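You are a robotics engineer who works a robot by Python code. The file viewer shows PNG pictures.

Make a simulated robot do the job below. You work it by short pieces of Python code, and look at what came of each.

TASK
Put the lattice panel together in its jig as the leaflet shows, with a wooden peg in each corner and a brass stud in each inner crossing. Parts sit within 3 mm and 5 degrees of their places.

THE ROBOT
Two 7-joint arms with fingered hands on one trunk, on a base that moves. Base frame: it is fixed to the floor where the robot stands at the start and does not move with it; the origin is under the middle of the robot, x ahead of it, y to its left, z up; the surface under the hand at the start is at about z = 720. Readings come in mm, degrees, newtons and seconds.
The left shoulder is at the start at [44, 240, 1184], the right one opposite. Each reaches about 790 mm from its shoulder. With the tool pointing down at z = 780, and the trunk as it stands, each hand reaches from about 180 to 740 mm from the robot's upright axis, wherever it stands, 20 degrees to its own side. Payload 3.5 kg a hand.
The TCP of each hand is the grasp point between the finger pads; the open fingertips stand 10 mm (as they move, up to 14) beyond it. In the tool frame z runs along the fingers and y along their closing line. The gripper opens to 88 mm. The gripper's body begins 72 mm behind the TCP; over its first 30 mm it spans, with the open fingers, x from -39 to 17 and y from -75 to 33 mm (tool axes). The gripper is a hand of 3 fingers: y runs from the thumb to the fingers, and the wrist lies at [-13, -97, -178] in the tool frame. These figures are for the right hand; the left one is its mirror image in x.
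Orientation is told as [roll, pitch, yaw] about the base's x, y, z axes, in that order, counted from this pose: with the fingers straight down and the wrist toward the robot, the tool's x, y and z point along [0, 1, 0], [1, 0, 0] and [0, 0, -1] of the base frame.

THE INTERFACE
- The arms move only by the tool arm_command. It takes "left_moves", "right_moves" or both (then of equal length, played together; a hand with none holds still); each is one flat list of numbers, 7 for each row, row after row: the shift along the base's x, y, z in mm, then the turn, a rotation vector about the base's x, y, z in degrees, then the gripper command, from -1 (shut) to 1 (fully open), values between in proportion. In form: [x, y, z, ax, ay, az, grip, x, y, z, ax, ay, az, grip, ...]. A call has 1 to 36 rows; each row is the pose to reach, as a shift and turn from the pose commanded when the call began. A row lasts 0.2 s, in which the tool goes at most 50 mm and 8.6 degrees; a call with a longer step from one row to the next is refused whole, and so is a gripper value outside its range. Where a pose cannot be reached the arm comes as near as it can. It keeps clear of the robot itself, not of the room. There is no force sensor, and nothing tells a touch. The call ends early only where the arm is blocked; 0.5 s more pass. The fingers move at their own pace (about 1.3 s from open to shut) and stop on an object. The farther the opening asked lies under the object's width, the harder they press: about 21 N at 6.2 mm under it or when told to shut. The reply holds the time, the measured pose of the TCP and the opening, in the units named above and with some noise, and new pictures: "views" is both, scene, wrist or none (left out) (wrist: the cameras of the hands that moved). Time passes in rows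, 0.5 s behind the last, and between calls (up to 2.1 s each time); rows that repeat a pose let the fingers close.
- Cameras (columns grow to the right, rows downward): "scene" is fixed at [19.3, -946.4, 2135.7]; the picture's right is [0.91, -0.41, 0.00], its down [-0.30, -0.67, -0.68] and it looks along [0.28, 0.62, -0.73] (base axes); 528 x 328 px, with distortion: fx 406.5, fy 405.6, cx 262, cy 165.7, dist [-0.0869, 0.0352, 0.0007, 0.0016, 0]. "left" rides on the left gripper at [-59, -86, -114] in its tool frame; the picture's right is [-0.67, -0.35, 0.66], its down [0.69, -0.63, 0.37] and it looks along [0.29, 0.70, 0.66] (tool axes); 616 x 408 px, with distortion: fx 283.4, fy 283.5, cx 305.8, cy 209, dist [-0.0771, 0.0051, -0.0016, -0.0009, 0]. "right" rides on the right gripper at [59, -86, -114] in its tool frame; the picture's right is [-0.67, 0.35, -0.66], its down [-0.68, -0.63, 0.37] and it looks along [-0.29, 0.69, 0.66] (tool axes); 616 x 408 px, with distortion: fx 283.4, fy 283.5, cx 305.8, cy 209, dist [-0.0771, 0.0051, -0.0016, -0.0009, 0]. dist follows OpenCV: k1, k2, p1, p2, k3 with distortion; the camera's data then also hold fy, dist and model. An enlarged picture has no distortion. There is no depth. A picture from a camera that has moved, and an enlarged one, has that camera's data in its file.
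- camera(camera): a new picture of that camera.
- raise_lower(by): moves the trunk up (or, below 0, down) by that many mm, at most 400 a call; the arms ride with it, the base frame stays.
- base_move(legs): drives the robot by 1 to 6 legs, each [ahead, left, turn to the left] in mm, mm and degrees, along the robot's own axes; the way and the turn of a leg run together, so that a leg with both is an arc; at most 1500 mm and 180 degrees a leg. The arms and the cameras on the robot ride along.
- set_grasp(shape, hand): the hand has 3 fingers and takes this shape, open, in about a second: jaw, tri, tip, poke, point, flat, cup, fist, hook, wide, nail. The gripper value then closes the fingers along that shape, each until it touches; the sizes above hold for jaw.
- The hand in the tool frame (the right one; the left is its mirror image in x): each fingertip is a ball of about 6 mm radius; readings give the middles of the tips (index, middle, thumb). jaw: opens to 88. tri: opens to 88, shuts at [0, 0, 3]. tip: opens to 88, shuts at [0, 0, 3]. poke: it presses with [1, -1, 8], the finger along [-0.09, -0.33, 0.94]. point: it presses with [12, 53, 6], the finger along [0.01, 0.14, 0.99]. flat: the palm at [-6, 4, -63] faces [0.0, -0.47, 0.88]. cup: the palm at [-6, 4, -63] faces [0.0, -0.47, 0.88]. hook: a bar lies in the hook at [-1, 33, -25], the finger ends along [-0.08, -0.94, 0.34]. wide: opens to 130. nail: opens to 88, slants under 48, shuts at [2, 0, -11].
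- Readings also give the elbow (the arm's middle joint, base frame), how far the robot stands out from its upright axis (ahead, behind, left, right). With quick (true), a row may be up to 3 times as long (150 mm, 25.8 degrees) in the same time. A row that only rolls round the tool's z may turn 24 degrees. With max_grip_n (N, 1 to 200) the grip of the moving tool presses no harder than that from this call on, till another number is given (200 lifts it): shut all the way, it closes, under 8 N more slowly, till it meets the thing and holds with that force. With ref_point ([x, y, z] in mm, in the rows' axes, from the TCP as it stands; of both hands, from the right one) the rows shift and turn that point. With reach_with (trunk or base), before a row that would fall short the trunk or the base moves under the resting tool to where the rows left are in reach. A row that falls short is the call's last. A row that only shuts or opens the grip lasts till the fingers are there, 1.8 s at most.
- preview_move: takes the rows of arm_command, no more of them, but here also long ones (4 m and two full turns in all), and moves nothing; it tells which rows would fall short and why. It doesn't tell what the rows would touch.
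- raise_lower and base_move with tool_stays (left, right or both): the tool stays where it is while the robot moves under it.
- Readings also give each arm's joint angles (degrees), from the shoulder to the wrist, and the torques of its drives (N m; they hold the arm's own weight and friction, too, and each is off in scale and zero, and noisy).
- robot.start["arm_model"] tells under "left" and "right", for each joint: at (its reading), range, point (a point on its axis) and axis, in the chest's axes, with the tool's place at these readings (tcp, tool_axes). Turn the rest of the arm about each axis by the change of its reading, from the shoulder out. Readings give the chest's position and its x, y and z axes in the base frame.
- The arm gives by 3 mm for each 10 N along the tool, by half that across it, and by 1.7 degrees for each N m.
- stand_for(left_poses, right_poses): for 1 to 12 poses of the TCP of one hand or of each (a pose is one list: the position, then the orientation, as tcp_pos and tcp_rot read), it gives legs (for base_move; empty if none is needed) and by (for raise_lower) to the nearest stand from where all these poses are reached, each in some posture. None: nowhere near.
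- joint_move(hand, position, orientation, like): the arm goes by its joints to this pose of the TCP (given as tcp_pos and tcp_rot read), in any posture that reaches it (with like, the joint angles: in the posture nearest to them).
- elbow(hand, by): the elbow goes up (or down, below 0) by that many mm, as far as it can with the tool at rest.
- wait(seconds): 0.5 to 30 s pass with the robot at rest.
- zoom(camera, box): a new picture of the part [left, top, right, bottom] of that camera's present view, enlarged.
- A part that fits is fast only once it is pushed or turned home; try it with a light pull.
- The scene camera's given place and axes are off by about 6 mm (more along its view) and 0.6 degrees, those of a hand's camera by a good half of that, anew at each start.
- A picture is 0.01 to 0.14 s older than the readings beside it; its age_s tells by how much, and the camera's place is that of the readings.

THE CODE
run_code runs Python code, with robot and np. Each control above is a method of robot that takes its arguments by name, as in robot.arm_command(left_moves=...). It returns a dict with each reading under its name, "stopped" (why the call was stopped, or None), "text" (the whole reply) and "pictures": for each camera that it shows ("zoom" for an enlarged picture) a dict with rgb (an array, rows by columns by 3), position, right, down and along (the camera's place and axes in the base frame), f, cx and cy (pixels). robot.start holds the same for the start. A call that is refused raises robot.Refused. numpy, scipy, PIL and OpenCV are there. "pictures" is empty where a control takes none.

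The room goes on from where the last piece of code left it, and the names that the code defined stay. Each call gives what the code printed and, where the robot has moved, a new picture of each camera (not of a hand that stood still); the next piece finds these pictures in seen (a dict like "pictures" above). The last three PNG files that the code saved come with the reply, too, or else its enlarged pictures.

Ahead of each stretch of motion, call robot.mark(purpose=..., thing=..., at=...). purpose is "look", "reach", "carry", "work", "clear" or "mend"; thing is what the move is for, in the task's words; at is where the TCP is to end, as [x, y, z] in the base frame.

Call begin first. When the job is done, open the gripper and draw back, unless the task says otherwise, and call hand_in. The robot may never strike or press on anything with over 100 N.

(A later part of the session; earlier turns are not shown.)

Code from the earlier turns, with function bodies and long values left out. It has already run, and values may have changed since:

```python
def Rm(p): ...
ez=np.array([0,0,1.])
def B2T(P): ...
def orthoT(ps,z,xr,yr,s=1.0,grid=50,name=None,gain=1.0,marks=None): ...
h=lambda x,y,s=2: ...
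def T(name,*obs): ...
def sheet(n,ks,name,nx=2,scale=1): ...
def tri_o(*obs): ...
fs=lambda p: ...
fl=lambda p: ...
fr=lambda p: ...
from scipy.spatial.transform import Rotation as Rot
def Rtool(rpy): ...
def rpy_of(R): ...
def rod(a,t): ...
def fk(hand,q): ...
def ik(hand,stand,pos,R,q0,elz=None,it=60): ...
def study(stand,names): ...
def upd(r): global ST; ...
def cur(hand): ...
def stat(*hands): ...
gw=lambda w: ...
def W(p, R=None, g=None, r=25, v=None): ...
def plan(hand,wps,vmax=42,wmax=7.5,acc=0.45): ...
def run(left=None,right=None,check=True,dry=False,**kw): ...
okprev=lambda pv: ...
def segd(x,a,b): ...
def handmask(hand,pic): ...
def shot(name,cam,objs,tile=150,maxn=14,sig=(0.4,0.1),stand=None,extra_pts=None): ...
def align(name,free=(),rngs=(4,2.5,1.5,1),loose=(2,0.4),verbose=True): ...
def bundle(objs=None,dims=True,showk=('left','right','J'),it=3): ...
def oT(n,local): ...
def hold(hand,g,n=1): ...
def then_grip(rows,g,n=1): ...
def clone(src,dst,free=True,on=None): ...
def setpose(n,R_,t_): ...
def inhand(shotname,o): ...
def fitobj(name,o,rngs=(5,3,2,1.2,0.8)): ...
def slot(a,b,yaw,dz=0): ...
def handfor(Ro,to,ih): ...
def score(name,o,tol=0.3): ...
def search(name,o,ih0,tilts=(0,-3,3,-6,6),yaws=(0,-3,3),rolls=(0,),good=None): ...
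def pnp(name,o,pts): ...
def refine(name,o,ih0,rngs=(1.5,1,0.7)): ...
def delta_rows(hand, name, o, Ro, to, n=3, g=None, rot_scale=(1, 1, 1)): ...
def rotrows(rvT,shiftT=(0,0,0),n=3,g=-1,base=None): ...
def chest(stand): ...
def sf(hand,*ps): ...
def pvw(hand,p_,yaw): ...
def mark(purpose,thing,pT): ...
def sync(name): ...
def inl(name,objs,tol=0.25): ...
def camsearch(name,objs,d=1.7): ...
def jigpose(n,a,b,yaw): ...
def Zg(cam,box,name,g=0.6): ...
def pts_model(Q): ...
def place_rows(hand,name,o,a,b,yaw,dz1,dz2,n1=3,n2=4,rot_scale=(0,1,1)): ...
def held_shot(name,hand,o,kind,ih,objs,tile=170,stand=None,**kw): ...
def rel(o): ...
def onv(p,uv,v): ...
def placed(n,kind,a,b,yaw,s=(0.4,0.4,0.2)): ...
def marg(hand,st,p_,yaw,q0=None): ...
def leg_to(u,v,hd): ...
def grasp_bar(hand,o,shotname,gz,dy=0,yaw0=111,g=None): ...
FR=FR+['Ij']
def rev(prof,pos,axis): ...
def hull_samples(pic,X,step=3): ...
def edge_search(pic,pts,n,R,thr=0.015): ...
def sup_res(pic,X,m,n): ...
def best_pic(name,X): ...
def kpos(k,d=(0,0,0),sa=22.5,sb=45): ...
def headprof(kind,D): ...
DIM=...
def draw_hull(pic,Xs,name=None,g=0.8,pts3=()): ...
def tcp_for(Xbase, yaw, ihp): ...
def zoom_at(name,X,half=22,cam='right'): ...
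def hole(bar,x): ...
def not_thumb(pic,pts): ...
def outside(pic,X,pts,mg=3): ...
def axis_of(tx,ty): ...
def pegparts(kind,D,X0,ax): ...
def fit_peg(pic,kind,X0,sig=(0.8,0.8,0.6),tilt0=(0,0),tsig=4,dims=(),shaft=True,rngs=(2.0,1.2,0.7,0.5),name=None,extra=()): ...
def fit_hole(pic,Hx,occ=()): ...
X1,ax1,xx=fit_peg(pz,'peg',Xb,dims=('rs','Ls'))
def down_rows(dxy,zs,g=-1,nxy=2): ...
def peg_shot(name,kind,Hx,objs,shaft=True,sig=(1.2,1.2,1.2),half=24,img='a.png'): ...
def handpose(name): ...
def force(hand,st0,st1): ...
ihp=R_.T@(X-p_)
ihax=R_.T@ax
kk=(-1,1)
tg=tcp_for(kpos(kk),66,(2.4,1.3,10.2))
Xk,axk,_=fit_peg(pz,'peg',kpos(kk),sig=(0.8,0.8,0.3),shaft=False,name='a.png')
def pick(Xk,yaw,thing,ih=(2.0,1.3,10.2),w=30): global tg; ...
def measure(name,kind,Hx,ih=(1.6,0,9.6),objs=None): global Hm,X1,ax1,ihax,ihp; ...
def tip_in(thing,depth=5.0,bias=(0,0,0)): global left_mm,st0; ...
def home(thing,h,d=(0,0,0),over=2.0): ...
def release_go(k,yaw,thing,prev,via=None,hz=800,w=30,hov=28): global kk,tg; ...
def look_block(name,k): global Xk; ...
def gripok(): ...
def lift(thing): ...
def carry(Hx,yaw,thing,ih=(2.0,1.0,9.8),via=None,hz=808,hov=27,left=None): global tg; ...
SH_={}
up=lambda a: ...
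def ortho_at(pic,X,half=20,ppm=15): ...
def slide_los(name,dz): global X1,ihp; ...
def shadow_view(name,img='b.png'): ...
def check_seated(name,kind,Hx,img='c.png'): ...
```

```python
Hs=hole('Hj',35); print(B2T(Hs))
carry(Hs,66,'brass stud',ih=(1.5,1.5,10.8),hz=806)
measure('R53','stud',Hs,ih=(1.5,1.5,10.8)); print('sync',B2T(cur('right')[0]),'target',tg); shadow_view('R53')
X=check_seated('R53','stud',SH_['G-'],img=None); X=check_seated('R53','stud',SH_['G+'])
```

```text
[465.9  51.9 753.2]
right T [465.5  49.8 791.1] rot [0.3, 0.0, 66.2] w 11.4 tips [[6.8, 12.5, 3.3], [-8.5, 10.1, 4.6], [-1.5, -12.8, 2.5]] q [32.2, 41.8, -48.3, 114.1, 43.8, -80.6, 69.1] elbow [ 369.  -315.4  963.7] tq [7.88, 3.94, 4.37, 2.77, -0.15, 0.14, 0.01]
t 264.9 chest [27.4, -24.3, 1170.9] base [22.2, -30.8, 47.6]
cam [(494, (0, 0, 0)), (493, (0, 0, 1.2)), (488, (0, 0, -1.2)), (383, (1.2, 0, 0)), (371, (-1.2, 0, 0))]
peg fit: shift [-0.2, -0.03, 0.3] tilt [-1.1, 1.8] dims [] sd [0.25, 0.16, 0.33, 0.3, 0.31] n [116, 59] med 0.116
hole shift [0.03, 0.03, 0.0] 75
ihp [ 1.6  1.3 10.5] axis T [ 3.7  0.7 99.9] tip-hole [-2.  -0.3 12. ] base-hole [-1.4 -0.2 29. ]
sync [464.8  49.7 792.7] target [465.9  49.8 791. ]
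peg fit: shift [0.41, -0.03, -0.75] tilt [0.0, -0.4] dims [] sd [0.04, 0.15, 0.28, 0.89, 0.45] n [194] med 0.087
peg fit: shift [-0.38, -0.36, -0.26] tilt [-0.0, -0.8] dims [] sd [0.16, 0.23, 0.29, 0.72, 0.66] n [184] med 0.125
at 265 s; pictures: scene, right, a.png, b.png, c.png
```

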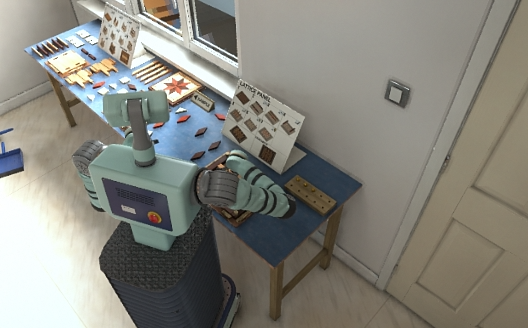

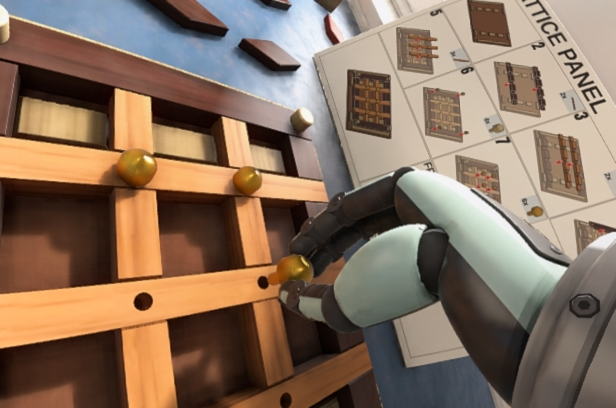

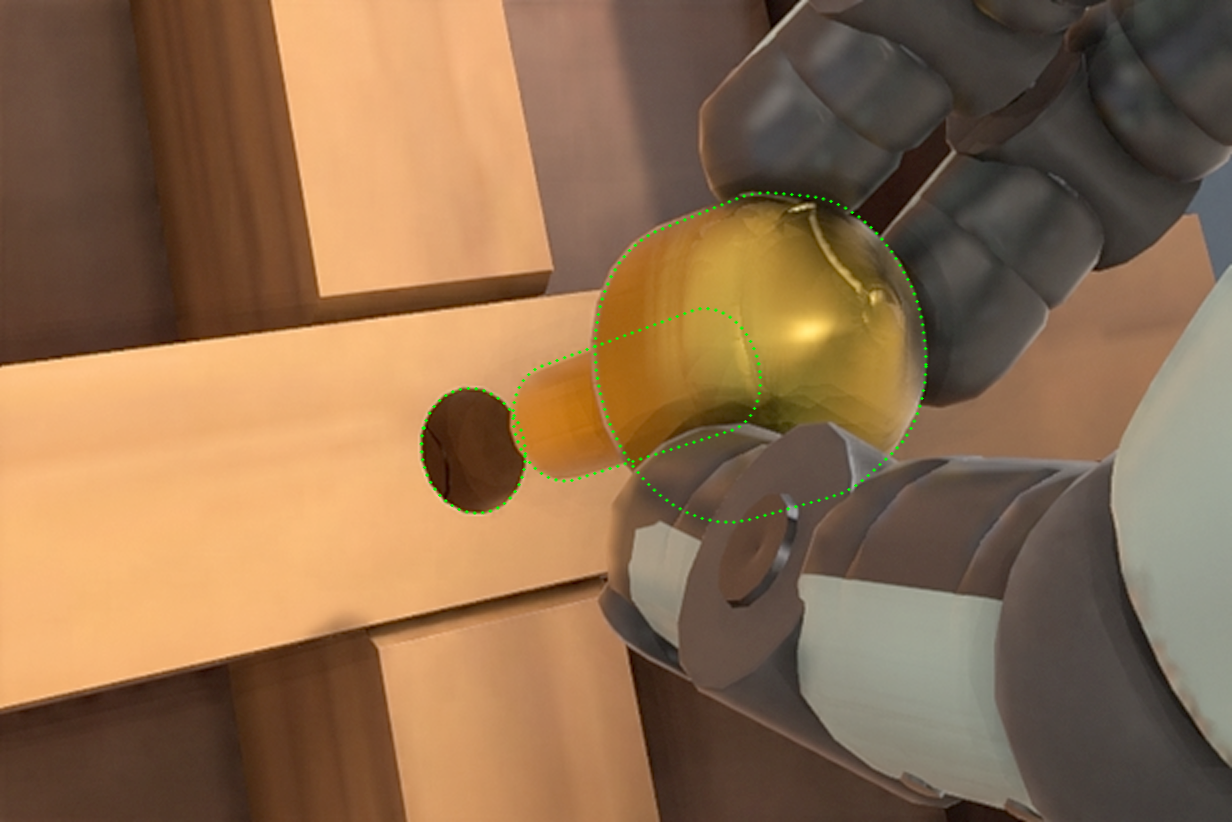

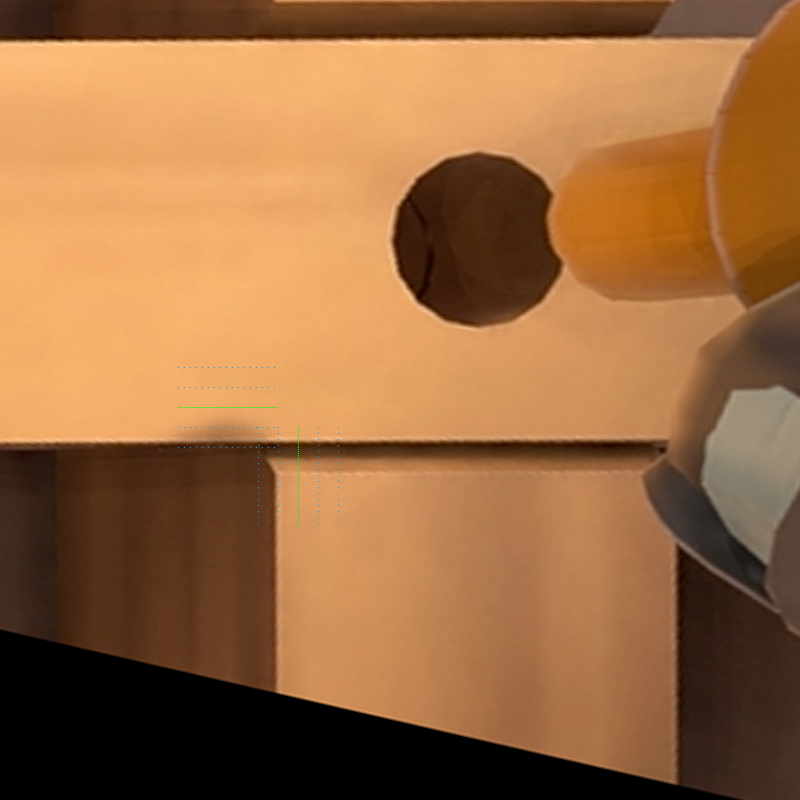

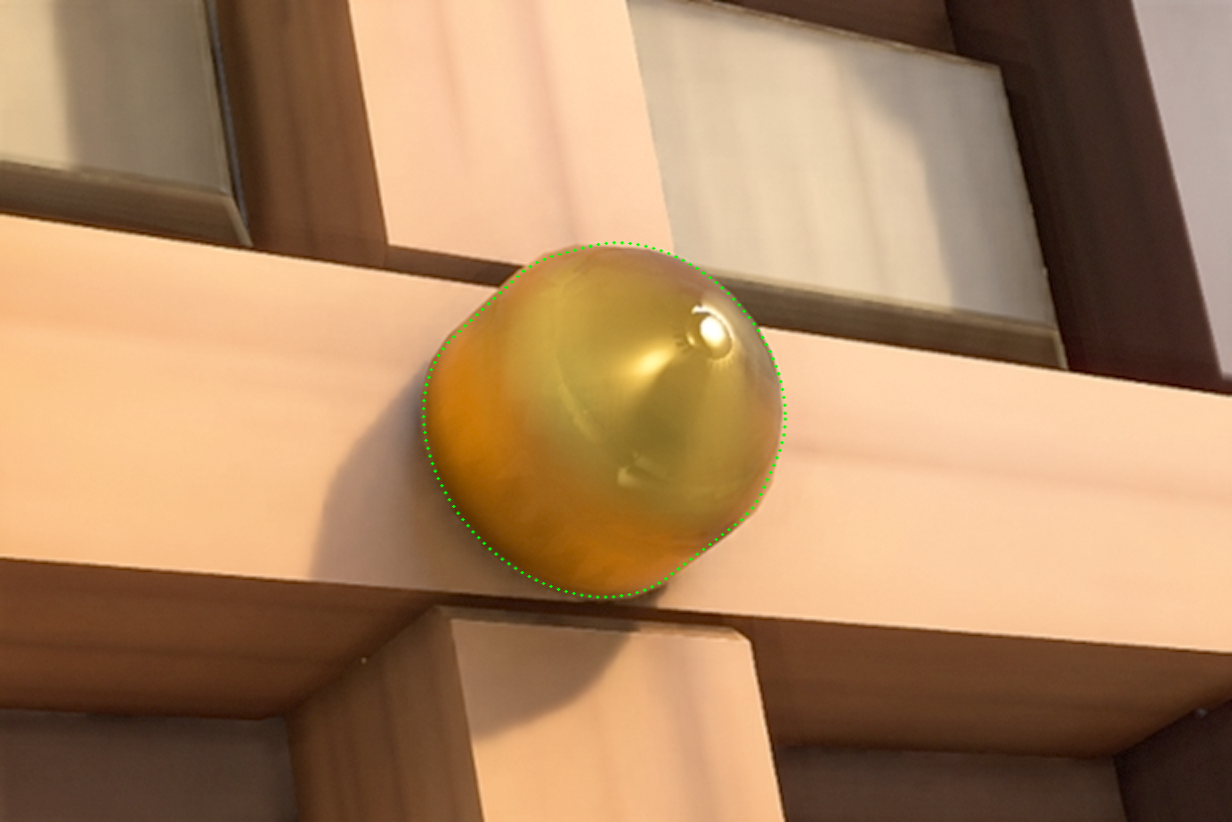

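```python
slide_los('R53',0.6)
tip_in('brass stud',bias=(0.0,0.3,0))
pz,X,ax=peg_shot('R54','stud',Hm,['J']+FR,shaft=False,sig=(0.6,0.6,0.3))
```

```text
ihp [1.9 1.  9.9] tip-hole [-2.4 -0.4 12.6] base-hole [-1.8 -0.2 29.6]
right T [467.8  50.7 773.7] rot [0.2, 0.0, 66.2] w 11.4 tips [[6.8, 12.5, 3.3], [-8.5, 10.1, 4.6], [-1.5, -12.8, 2.5]] q [31.4, 41.0, -49.1, 111.2, 41.2, -77.1, 67.5] elbow [ 366.4 -310.5  957.6] tq [8.08, 3.66, 4.45, 2.84, -0.21, 0.07, 0.0]
t 266.2 chest [27.3, -24.3, 1170.9] base [22.2, -30.8, 47.6]
force [-0.2 -0.7  0.1]
cam [(460, (0, 0, 1.2)), (459, (0, 0, 0)), (454, (0, 0, -1.2)), (366, (1.2, 0, 0)), (351, (0, -1.2, 0))]
peg fit: shift [-0.01, 0.39, -0.02] tilt [6.0, 2.6] dims [] sd [0.25, 0.18, 0.25, 1.17, 1.22] n [121] med 0.042
base - hole [1.01, -0.18, 12.48] in hand [2.2, 1.3, 9.9]
at 266 s; pictures: scene, right, a.png
```

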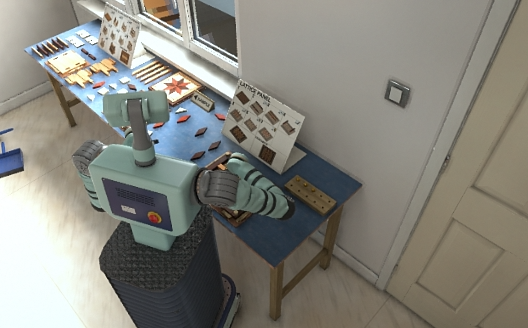

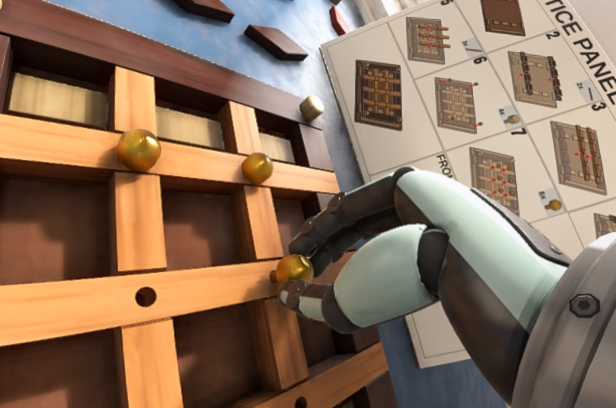

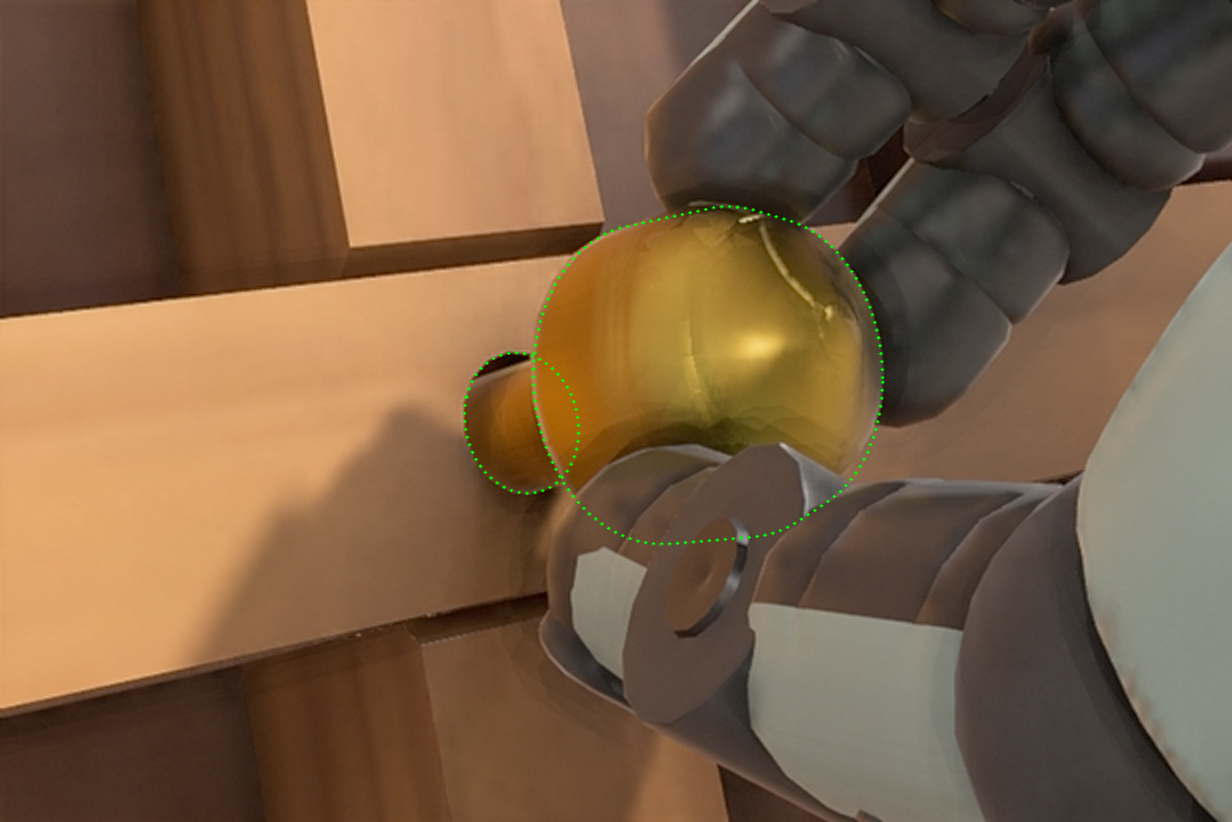

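```python
home('brass stud',12.4,(-0.9,0.4,0))
pz,X,ax=peg_shot('R55','stud',Hm,['J']+FR,shaft=False,sig=(0.6,0.6,1.0)); SH_['H+']=Hm.copy()
```

```text
right T [466.7  51.7 761.5] rot [0.2, -0.1, 66.2] w 11.9 tips [[6.8, 12.5, 3.3], [-8.0, 9.9, 3.6], [-1.5, -12.8, 2.5]] q [30.8, 40.1, -49.8, 109.2, 39.1, -74.8, 66.7] elbow [ 362.8 -308.5  955.4] tq [6.32, 2.78, 3.07, 1.41, 0.13, -0.03, -0.03]
t 267.4 chest [26.8, -25.5, 1172.2] base [22.2, -30.8, 47.6]
force [-0.9 -3.7  7.1]
cam [(426, (0, 0, 1.2)), (425, (0, 0, 0)), (422, (0, 0, -1.2)), (369, (1.2, 0, 0)), (322, (-1.2, 0, 0))]
peg fit: shift [0.21, -0.09, 0.09] tilt [-0.2, -0.5] dims [] sd [0.34, 0.24, 0.36, 1.08, 1.29] n [121] med 0.064
base - hole [0.38, -0.0, 0.0] in hand [1.7, 1.1, 9.8]
at 267 s; pictures: scene, right, a.png
```

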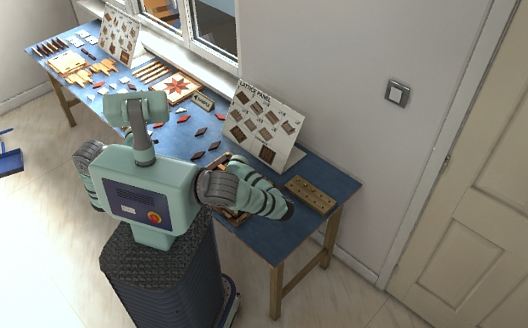

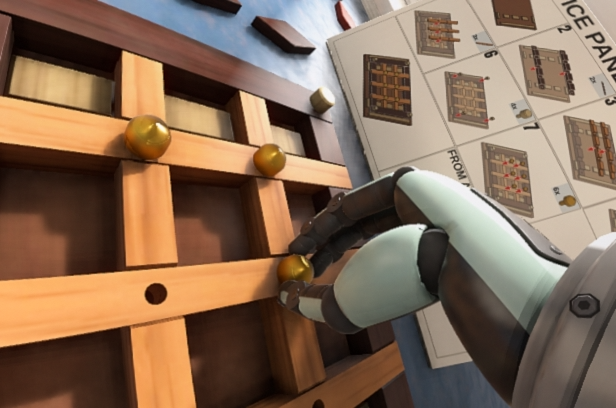

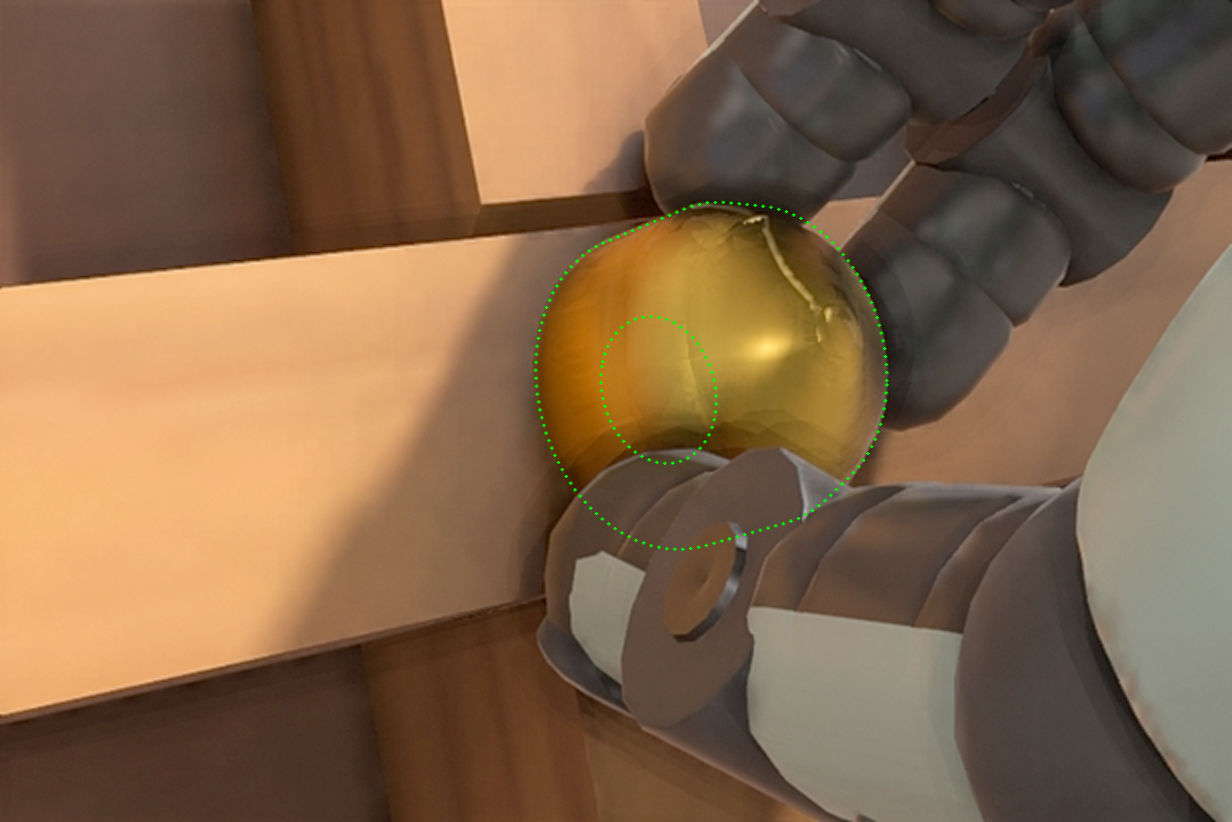

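```python
release_go((1,0),66,'brass stud','brass stud',hz=800)
look_block('R56',kk)
```

```text
right T [ 659.8 -241.1  779.7] rot [0.0, 0.0, 65.7] w 28.4 tips [[7.3, 20.0, 3.9], [-6.7, 21.1, 3.8], [0.0, -21.9, 2.7]] q [25.7, 74.2, -41.2, 79.5, 101.4, -34.6, -12.1] elbow [ 364.1 -436.8 1081.1] tq [7.61, 10.89, 5.5, 0.26, 0.21, 0.39, 0.08]
t 272.7 chest [29.9, -25.6, 1170.2] base [22.2, -30.8, 47.6]
cam [(132, (0, 1.2, 0)), (132, (0, 0, 1.2)), (131, (0, 0, 0)), (121, (-1.2, 0, 0)), (121, (0, 0, -1.2))]
sync [ 659.3 -241.8  781. ]
peg fit: shift [-0.17, 0.01, 0.06] tilt [0.0, 0.0] dims [] sd [0.11, 0.07, 0.17, 0.28, 0.29] n [157] med 0.066
at 273 s; pictures: scene, right, a.png
```

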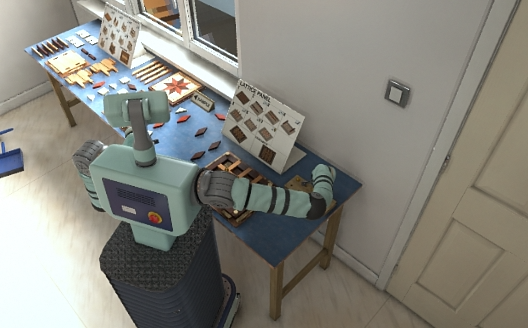

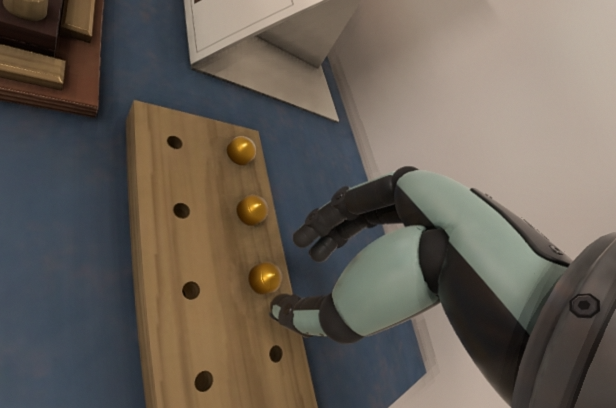

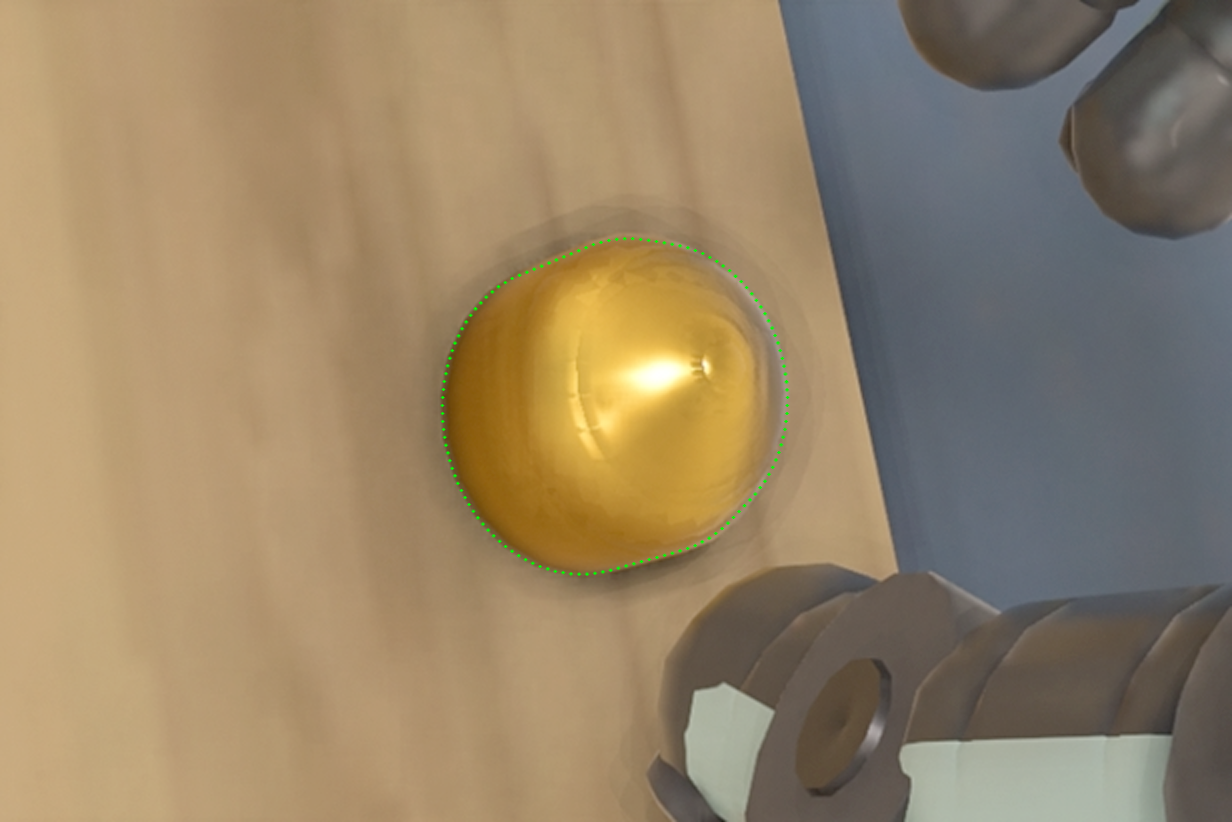

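```python
pick(np.r_[Xk[:2],kpos(kk)[2]],66,'brass stud',ih=(2.0,1.7,10.1))
pa=robot.zoom(camera='right',box=[235,225,360,330])
if gripok(): lift('brass stud')
pz=robot.zoom(camera='right',box=[235,225,360,330])
```

```text
right T [ 658.9 -238.9  753.5] rot [0.1, 0.1, 66.1] w 7.8 tips [[8.2, 8.8, 5.5], [-7.8, 9.8, 2.7], [-0.8, -15.1, 2.8]] q [25.4, 69.9, -41.1, 75.0, 101.8, -33.9, -16.8] elbow [ 366.9 -426.1 1063. ] tq [7.23, 11.19, 4.6, -0.55, 0.09, 0.03, -0.07]
t 275.4 chest [29.5, -25.4, 1170.2] base [22.2, -30.8, 47.6]
at 275 s; pictures: scene, right, 1148_zoom.png, 1149_zoom.png
```

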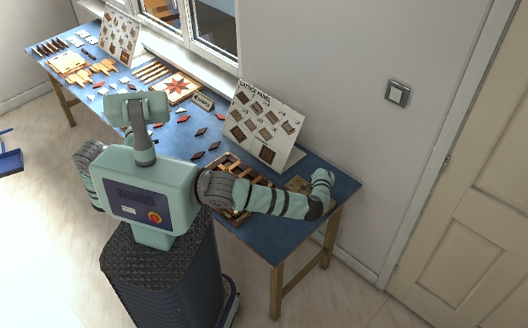

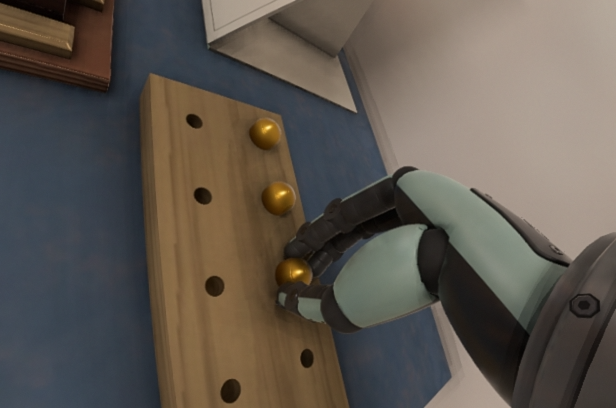

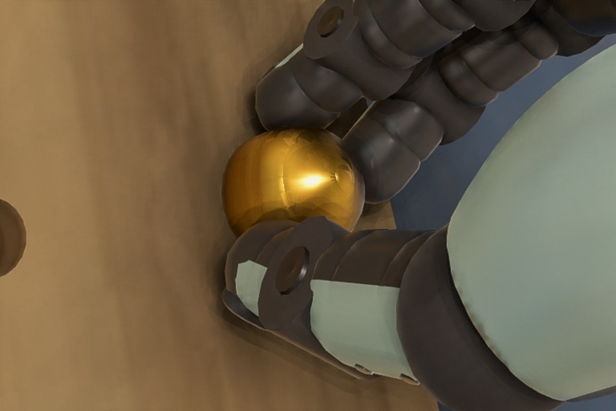

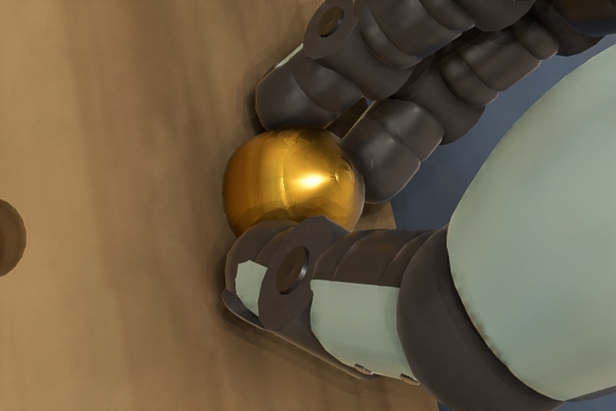

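```python
lift('brass stud')
pz=robot.zoom(camera='right',box=[235,225,360,330])
```

```text
right T [ 658.9 -238.7  779.9] rot [0.1, 0.1, 66.1] w 7.4 tips [[8.4, 9.1, 4.3], [-7.8, 9.8, 2.7], [-0.8, -15.1, 2.8]] q [25.6, 73.8, -40.8, 79.4, 101.5, -35.0, -12.5] elbow [ 364.4 -436.2 1083.9] tq [7.01, 11.02, 5.54, 0.04, 0.32, 0.36, -0.01]
t 277.1 chest [29.9, -25.6, 1170.2] base [22.2, -30.8, 47.6]
at 277 s; pictures: scene, right, 1153_zoom.png
```

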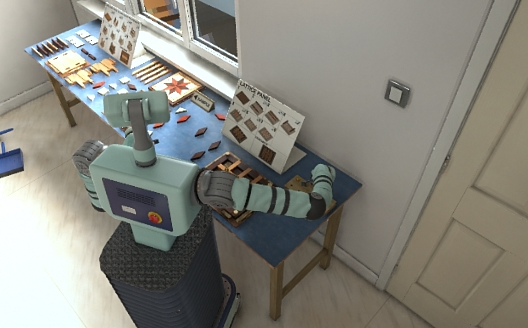

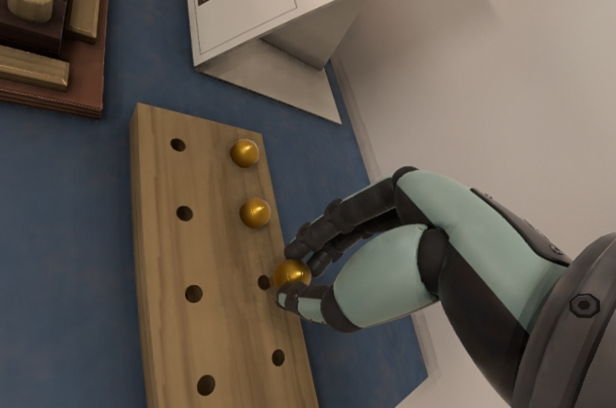

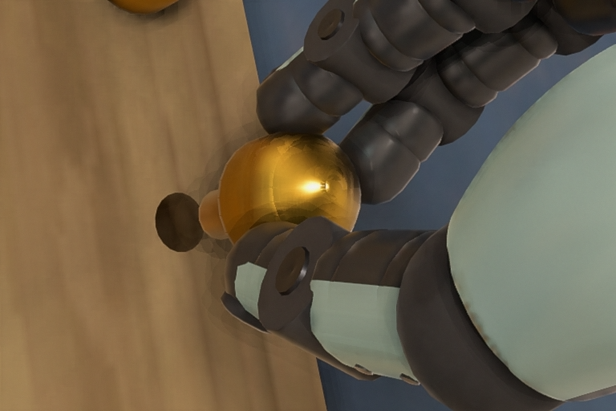

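```python
shot('R57','right',['K','Bj','Fj','J'],tile=170); align('R57',verbose=False); camsearch('R57',['K','Bj','Fj'],d=1.2)
p_,R_=handpose('R57'); Xb=p_+R_@np.array([1.5,0.3,11.0]); pz=zoom_at('R57',Xb+[0,0,-8],24)
X,ax,_=fit_peg(pz,'stud',Xb,sig=(1,1,0.3),tilt0=(3,-4),name='a.png'); print('ihp',(R_.T@(X-p_)).round(1),'axis T',B2T(ax*100).round(1), 'tip rel K hole',B2T(X-17*ax-kpos(kk)).round(1))
```

```text
cam [(128, (0, 0, 0)), (128, (0, 1.2, 0)), (127, (0, 0, 1.2)), (124, (-1.2, 0, 0)), (114, (0, -1.2, 0))]
peg fit: shift [-0.02, -1.09, -0.5] tilt [5.8, -4.8] dims [] sd [0.19, 0.12, 0.25, 0.24, 0.24] n [117, 48] med 0.072
ihp [ 0.7 -0.5 11.5] axis T [-11.4  -6.5  99.1] tip rel K hole [ 0.9 -0.5  8.7]
at 277 s; pictures: a.png
```

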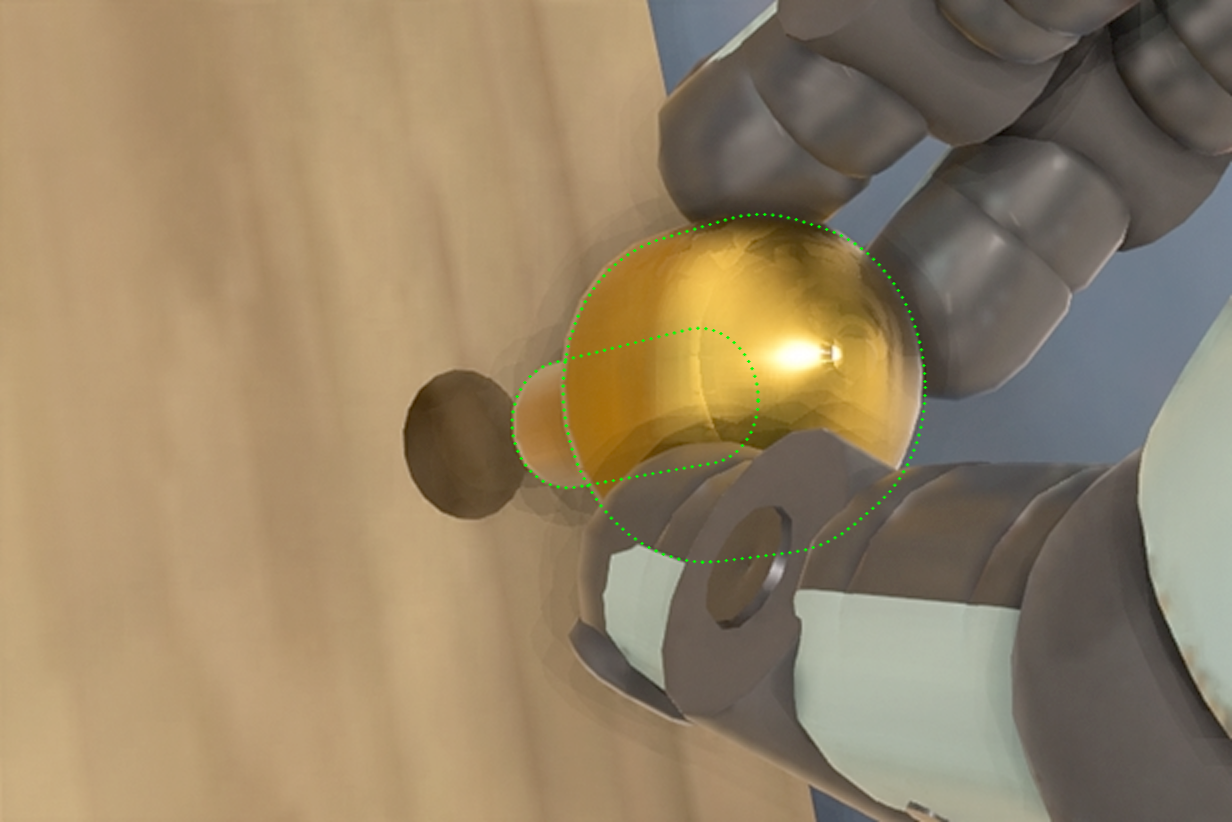

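```python
upd(robot.wait(seconds=1.0)); stat('right')
shot('R58','right',['K','Bj','Fj','J'],tile=170); align('R58',verbose=False); camsearch('R58',['K','Bj','Fj'],d=1.2)
p_,R_=handpose('R58'); Xb=p_+R_@np.array([1.5,0.3,11.0]); pz=zoom_at('R58',Xb+[0,0,-8],24)
X,ax,_=fit_peg(pz,'stud',Xb,sig=(1,1,0.3),tilt0=(3,-4),name='a.png'); print('ihp',(R_.T@(X-p_)).round(1),'axis T',B2T(ax*100).round(1), 'tip rel K hole',B2T(X-17*ax-kpos(kk)).round(1))
```

```text
right T [ 658.8 -238.5  779.6] rot [0.1, 0.1, 66.1] w 8.3 tips [[7.9, 8.4, 4.3], [-6.9, 8.8, 3.5], [-0.8, -14.3, 3.0]] q [25.6, 73.8, -40.8, 79.4, 101.5, -35.0, -12.5] elbow [ 366.9 -436.1 1082.1] tq [7.79, 11.59, 5.61, 0.16, 0.28, 0.38, 0.01]
t 278.1 chest [29.9, -25.6, 1170.2] base [22.2, -30.8, 47.6]
cam [(130, (0, 1.2, 0)), (130, (0, 0, 1.2)), (128, (0, 0, 0)), (125, (-1.2, 0, 0)), (114, (0, -1.2, 0))]
peg fit: shift [0.09, -0.81, -0.51] tilt [6.9, -2.6] dims [] sd [0.18, 0.12, 0.24, 0.24, 0.24] n [116, 52] med 0.074
ihp [ 0.9 -0.2 11.5] axis T [-8.5 -9.5 99.2] tip rel K hole [0.4 0.4 8.5]
at 278 s; pictures: scene, a.png
```

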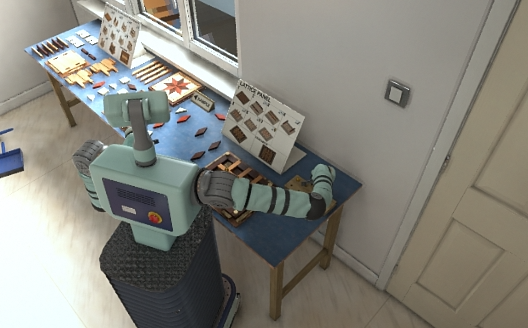

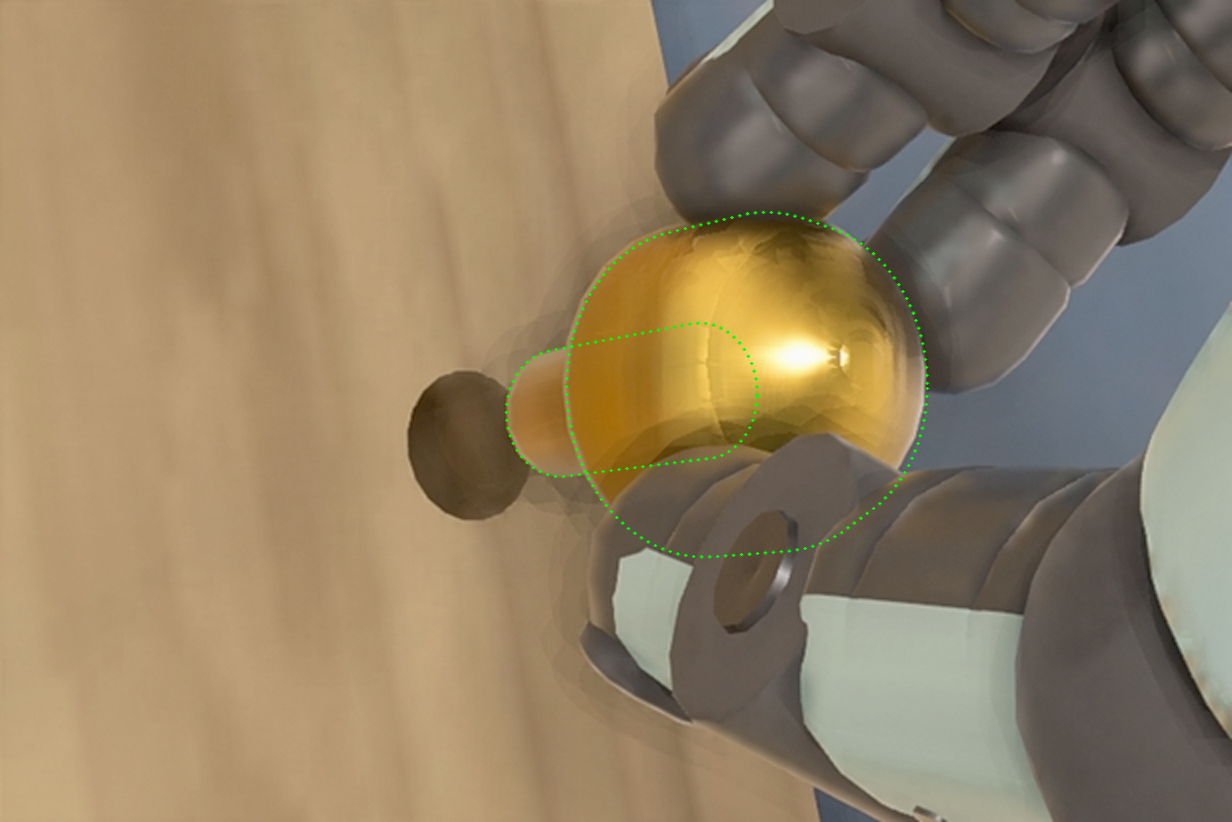

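```python
def carry_R(Hx,Rn,ih,thing,hz=806,hov=27):
    global tg
    tg=B2T(Hx+[0,0,hov]-Rn@ih); mark('carry',thing,tg); p0=B2T(cur('right')[0])
    wps=[W(np.r_[p0[:2],hz],None,-1,r=18),W(np.r_[tg[:2],max(hz-4,tg[2]+6)],Rn,-1,r=12),W(tg,Rn,-1,v=12)]
    run(right=plan('right',wps)); stat('right')
def measure(name,kind,Hx,ih=(1.6,0,9.6),objs=None,iax=None):
    global ihp,ihax,X1,ax1,Hm
    objs=objs or FR
    shot(name,'right',['J']+objs,tile=190,maxn=8); align(name,verbose=False); camsearch(name,objs,d=1.2); sync(name)
    p_,R_=handpose(name); Xb=p_+R_@np.array(ih,float); a0=ez if iax is None else R_@iax
    pz=zoom_at(name,Xb+[0,0,-10],26); X1,ax1,_=fit_peg(pz,kind,Xb,sig=(1.2,1.2,0.8),tilt0=np.degrees([-a0[1],a0[0]]),name=None)
    Hm=fit_hole(pz,Hx,pegparts(kind,DIM,X1,ax1))
    draw_hull(pz,list(pegparts(kind,DIM,X1,ax1))+[rev([(4.33,0)],Hm,ez)],'a.png',g=0.7)
    ihp=R_.T@(X1-p_); ihax=R_.T@ax1
    print('ihp',ihp.round(1),'axis T',B2T(ax1*100).round(1),'tip-hole',B2T(X1-17*ax1-Hm).round(2),'base-hole',B2T(X1-Hm).round(2))
sync('R58'); ih=R_.T@(X-p_); iax=R_.T@ax
Rn=Rot.from_rotvec(0.85*np.cross(ax,ez)).as_matrix()@R_
Hs=hole('Hj',-35); print(B2T(Hs),rpy_of(Rn))
carry_R(Hs,Rn,ih,'brass stud')
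measure('R59','stud',Hs,ih=ih,iax=iax); print('sync',B2T(cur('right')[0]),'target',tg); shadow_view('R59')
```

```text
[395.9  51.7 753.2] [-0.5  6.4 66. ]
right T [397.4  54.4 791.2] rot [-0.1, 6.0, 66.4] w 9.0 tips [[9.6, 7.6, 4.1], [-7.6, 8.9, 2.5], [0.5, -14.5, 3.0]] q [34.4, 39.4, -55.4, 120.8, 48.9, -95.1, 82.2] elbow [ 376.  -295.2  960. ] tq [7.62, 2.86, 4.26, 2.62, -0.18, 0.06, 0.03]
t 281.5 chest [27.1, -24.1, 1170.8] base [22.2, -30.8, 47.6]
cam [(559, (0, 0, 0)), (559, (0, 0, 1.2)), (556, (0, 0, -1.2)), (501, (1.2, 0, 0)), (468, (-1.2, 0, 0))]
peg fit: shift [0.5, 0.65, -1.38] tilt [0.9, -1.8] dims [] sd [0.24, 0.13, 0.38, 0.28, 0.27] n [109, 45] med 0.071
hole shift [0.02, 0.05, 0.0] 82
ihp [ 1.   0.8 12.8] axis T [-3.5 -0.3 99.9] tip-hole [1.8 0.8 9.3] base-hole [ 1.2  0.8 26.3]
sync [398.2  52.3 792.4] target [397.5  52.2 791.7]
at 282 s; pictures: scene, right, a.png, b.png
```

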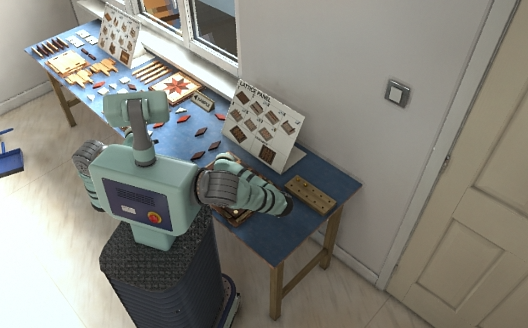

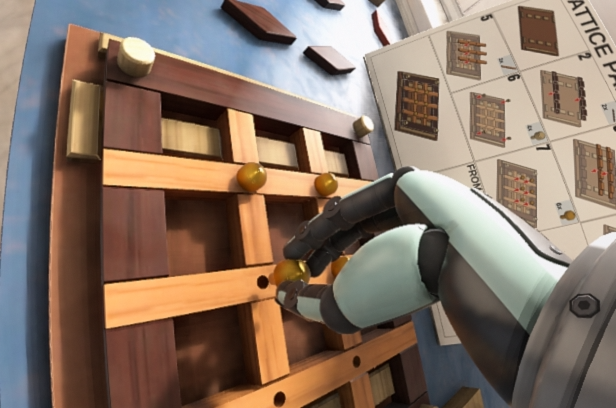

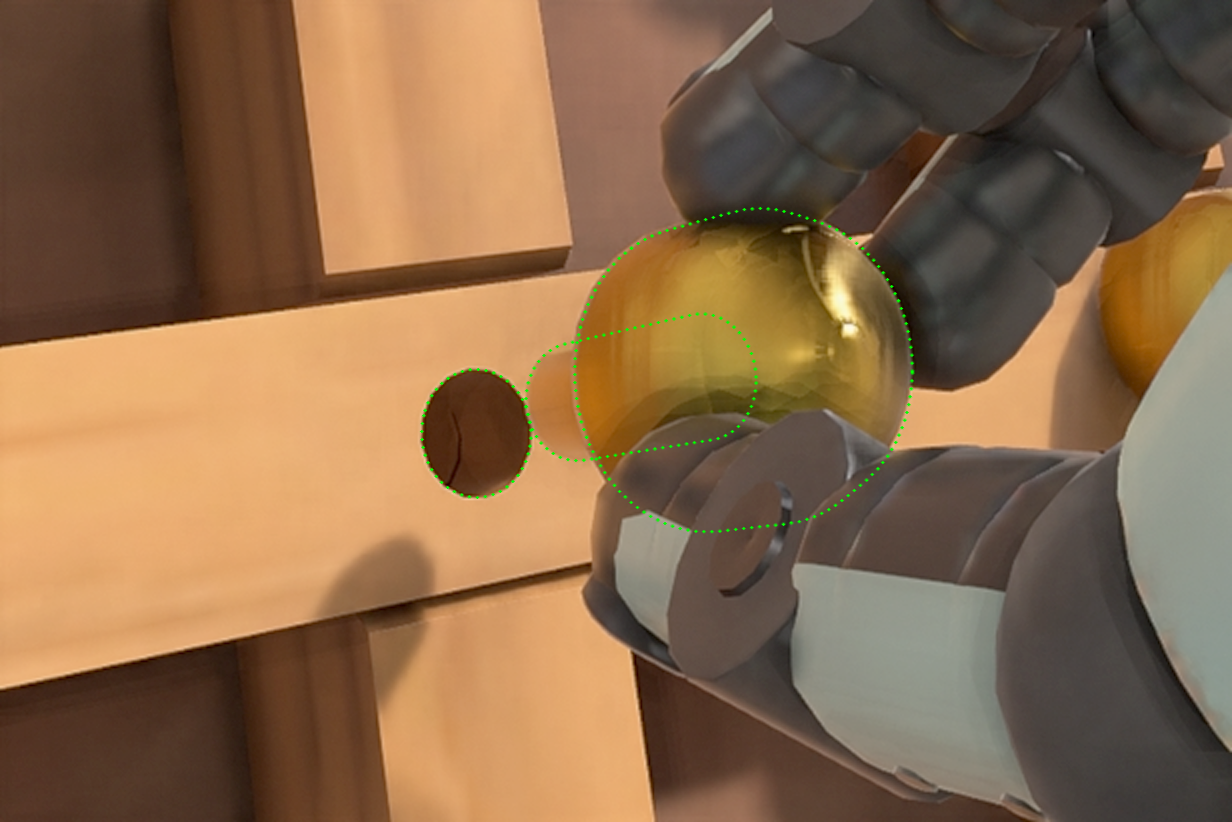

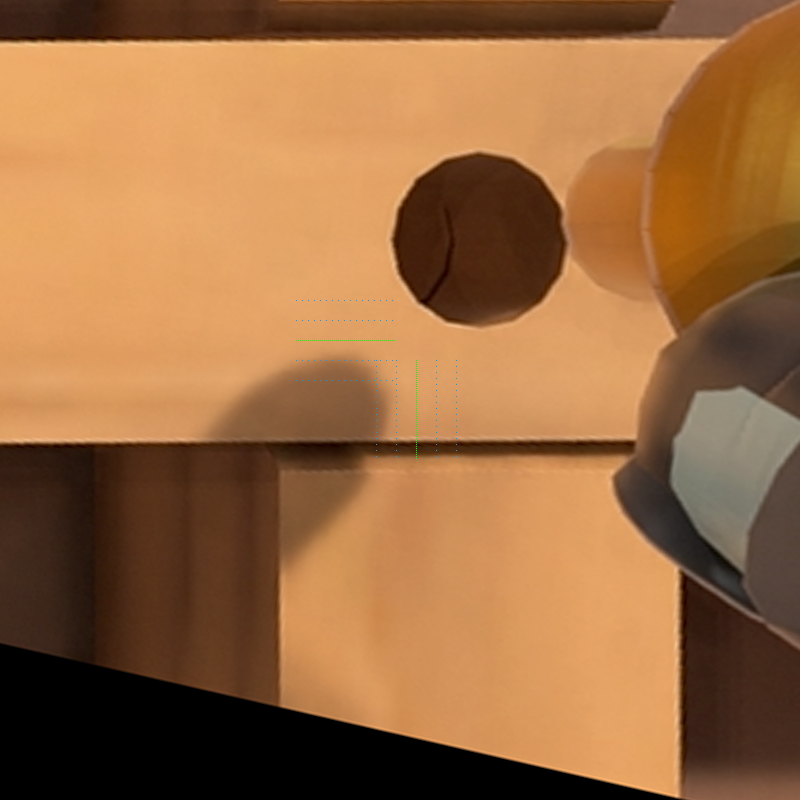

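```python
slide_los('R59',0.9)
tip_in('brass stud',bias=(0.1,0.3,0))
pz,X,ax=peg_shot('R60','stud',Hm,['J']+FR,shaft=False,sig=(0.6,0.6,0.3))
```

```text
ihp [ 1.4  0.3 11.9] tip-hole [ 1.2  0.8 10.2] base-hole [ 0.6  0.8 27.2]
right T [397.5  52.2 775.5] rot [-0.1, 6.3, 66.4] w 8.9 tips [[9.6, 7.6, 4.1], [-7.6, 8.9, 2.5], [0.5, -14.5, 3.0]] q [33.2, 39.0, -56.5, 119.0, 46.0, -92.1, 80.9] elbow [ 366.6 -297.3  957.6] tq [7.47, 2.01, 4.08, 2.78, -0.26, 0.09, 0.01]
t 282.8 chest [27.0, -24.1, 1170.8] base [22.2, -30.8, 47.6]
force [ 0.5 -1.6  0.9]
cam [(541, (0, 0, 0)), (540, (0, 0, 1.2)), (534, (0, 0, -1.2)), (479, (1.2, 0, 0)), (387, (-1.2, 0, 0))]
peg fit: shift [-0.09, 0.04, 0.07] tilt [2.3, -4.7] dims [] sd [0.19, 0.16, 0.25, 1.44, 2.03] n [118] med 0.049
base - hole [-0.44, -0.8, 11.99] in hand [1.5, 0.2, 11.9]
at 283 s; pictures: scene, right, a.png
```

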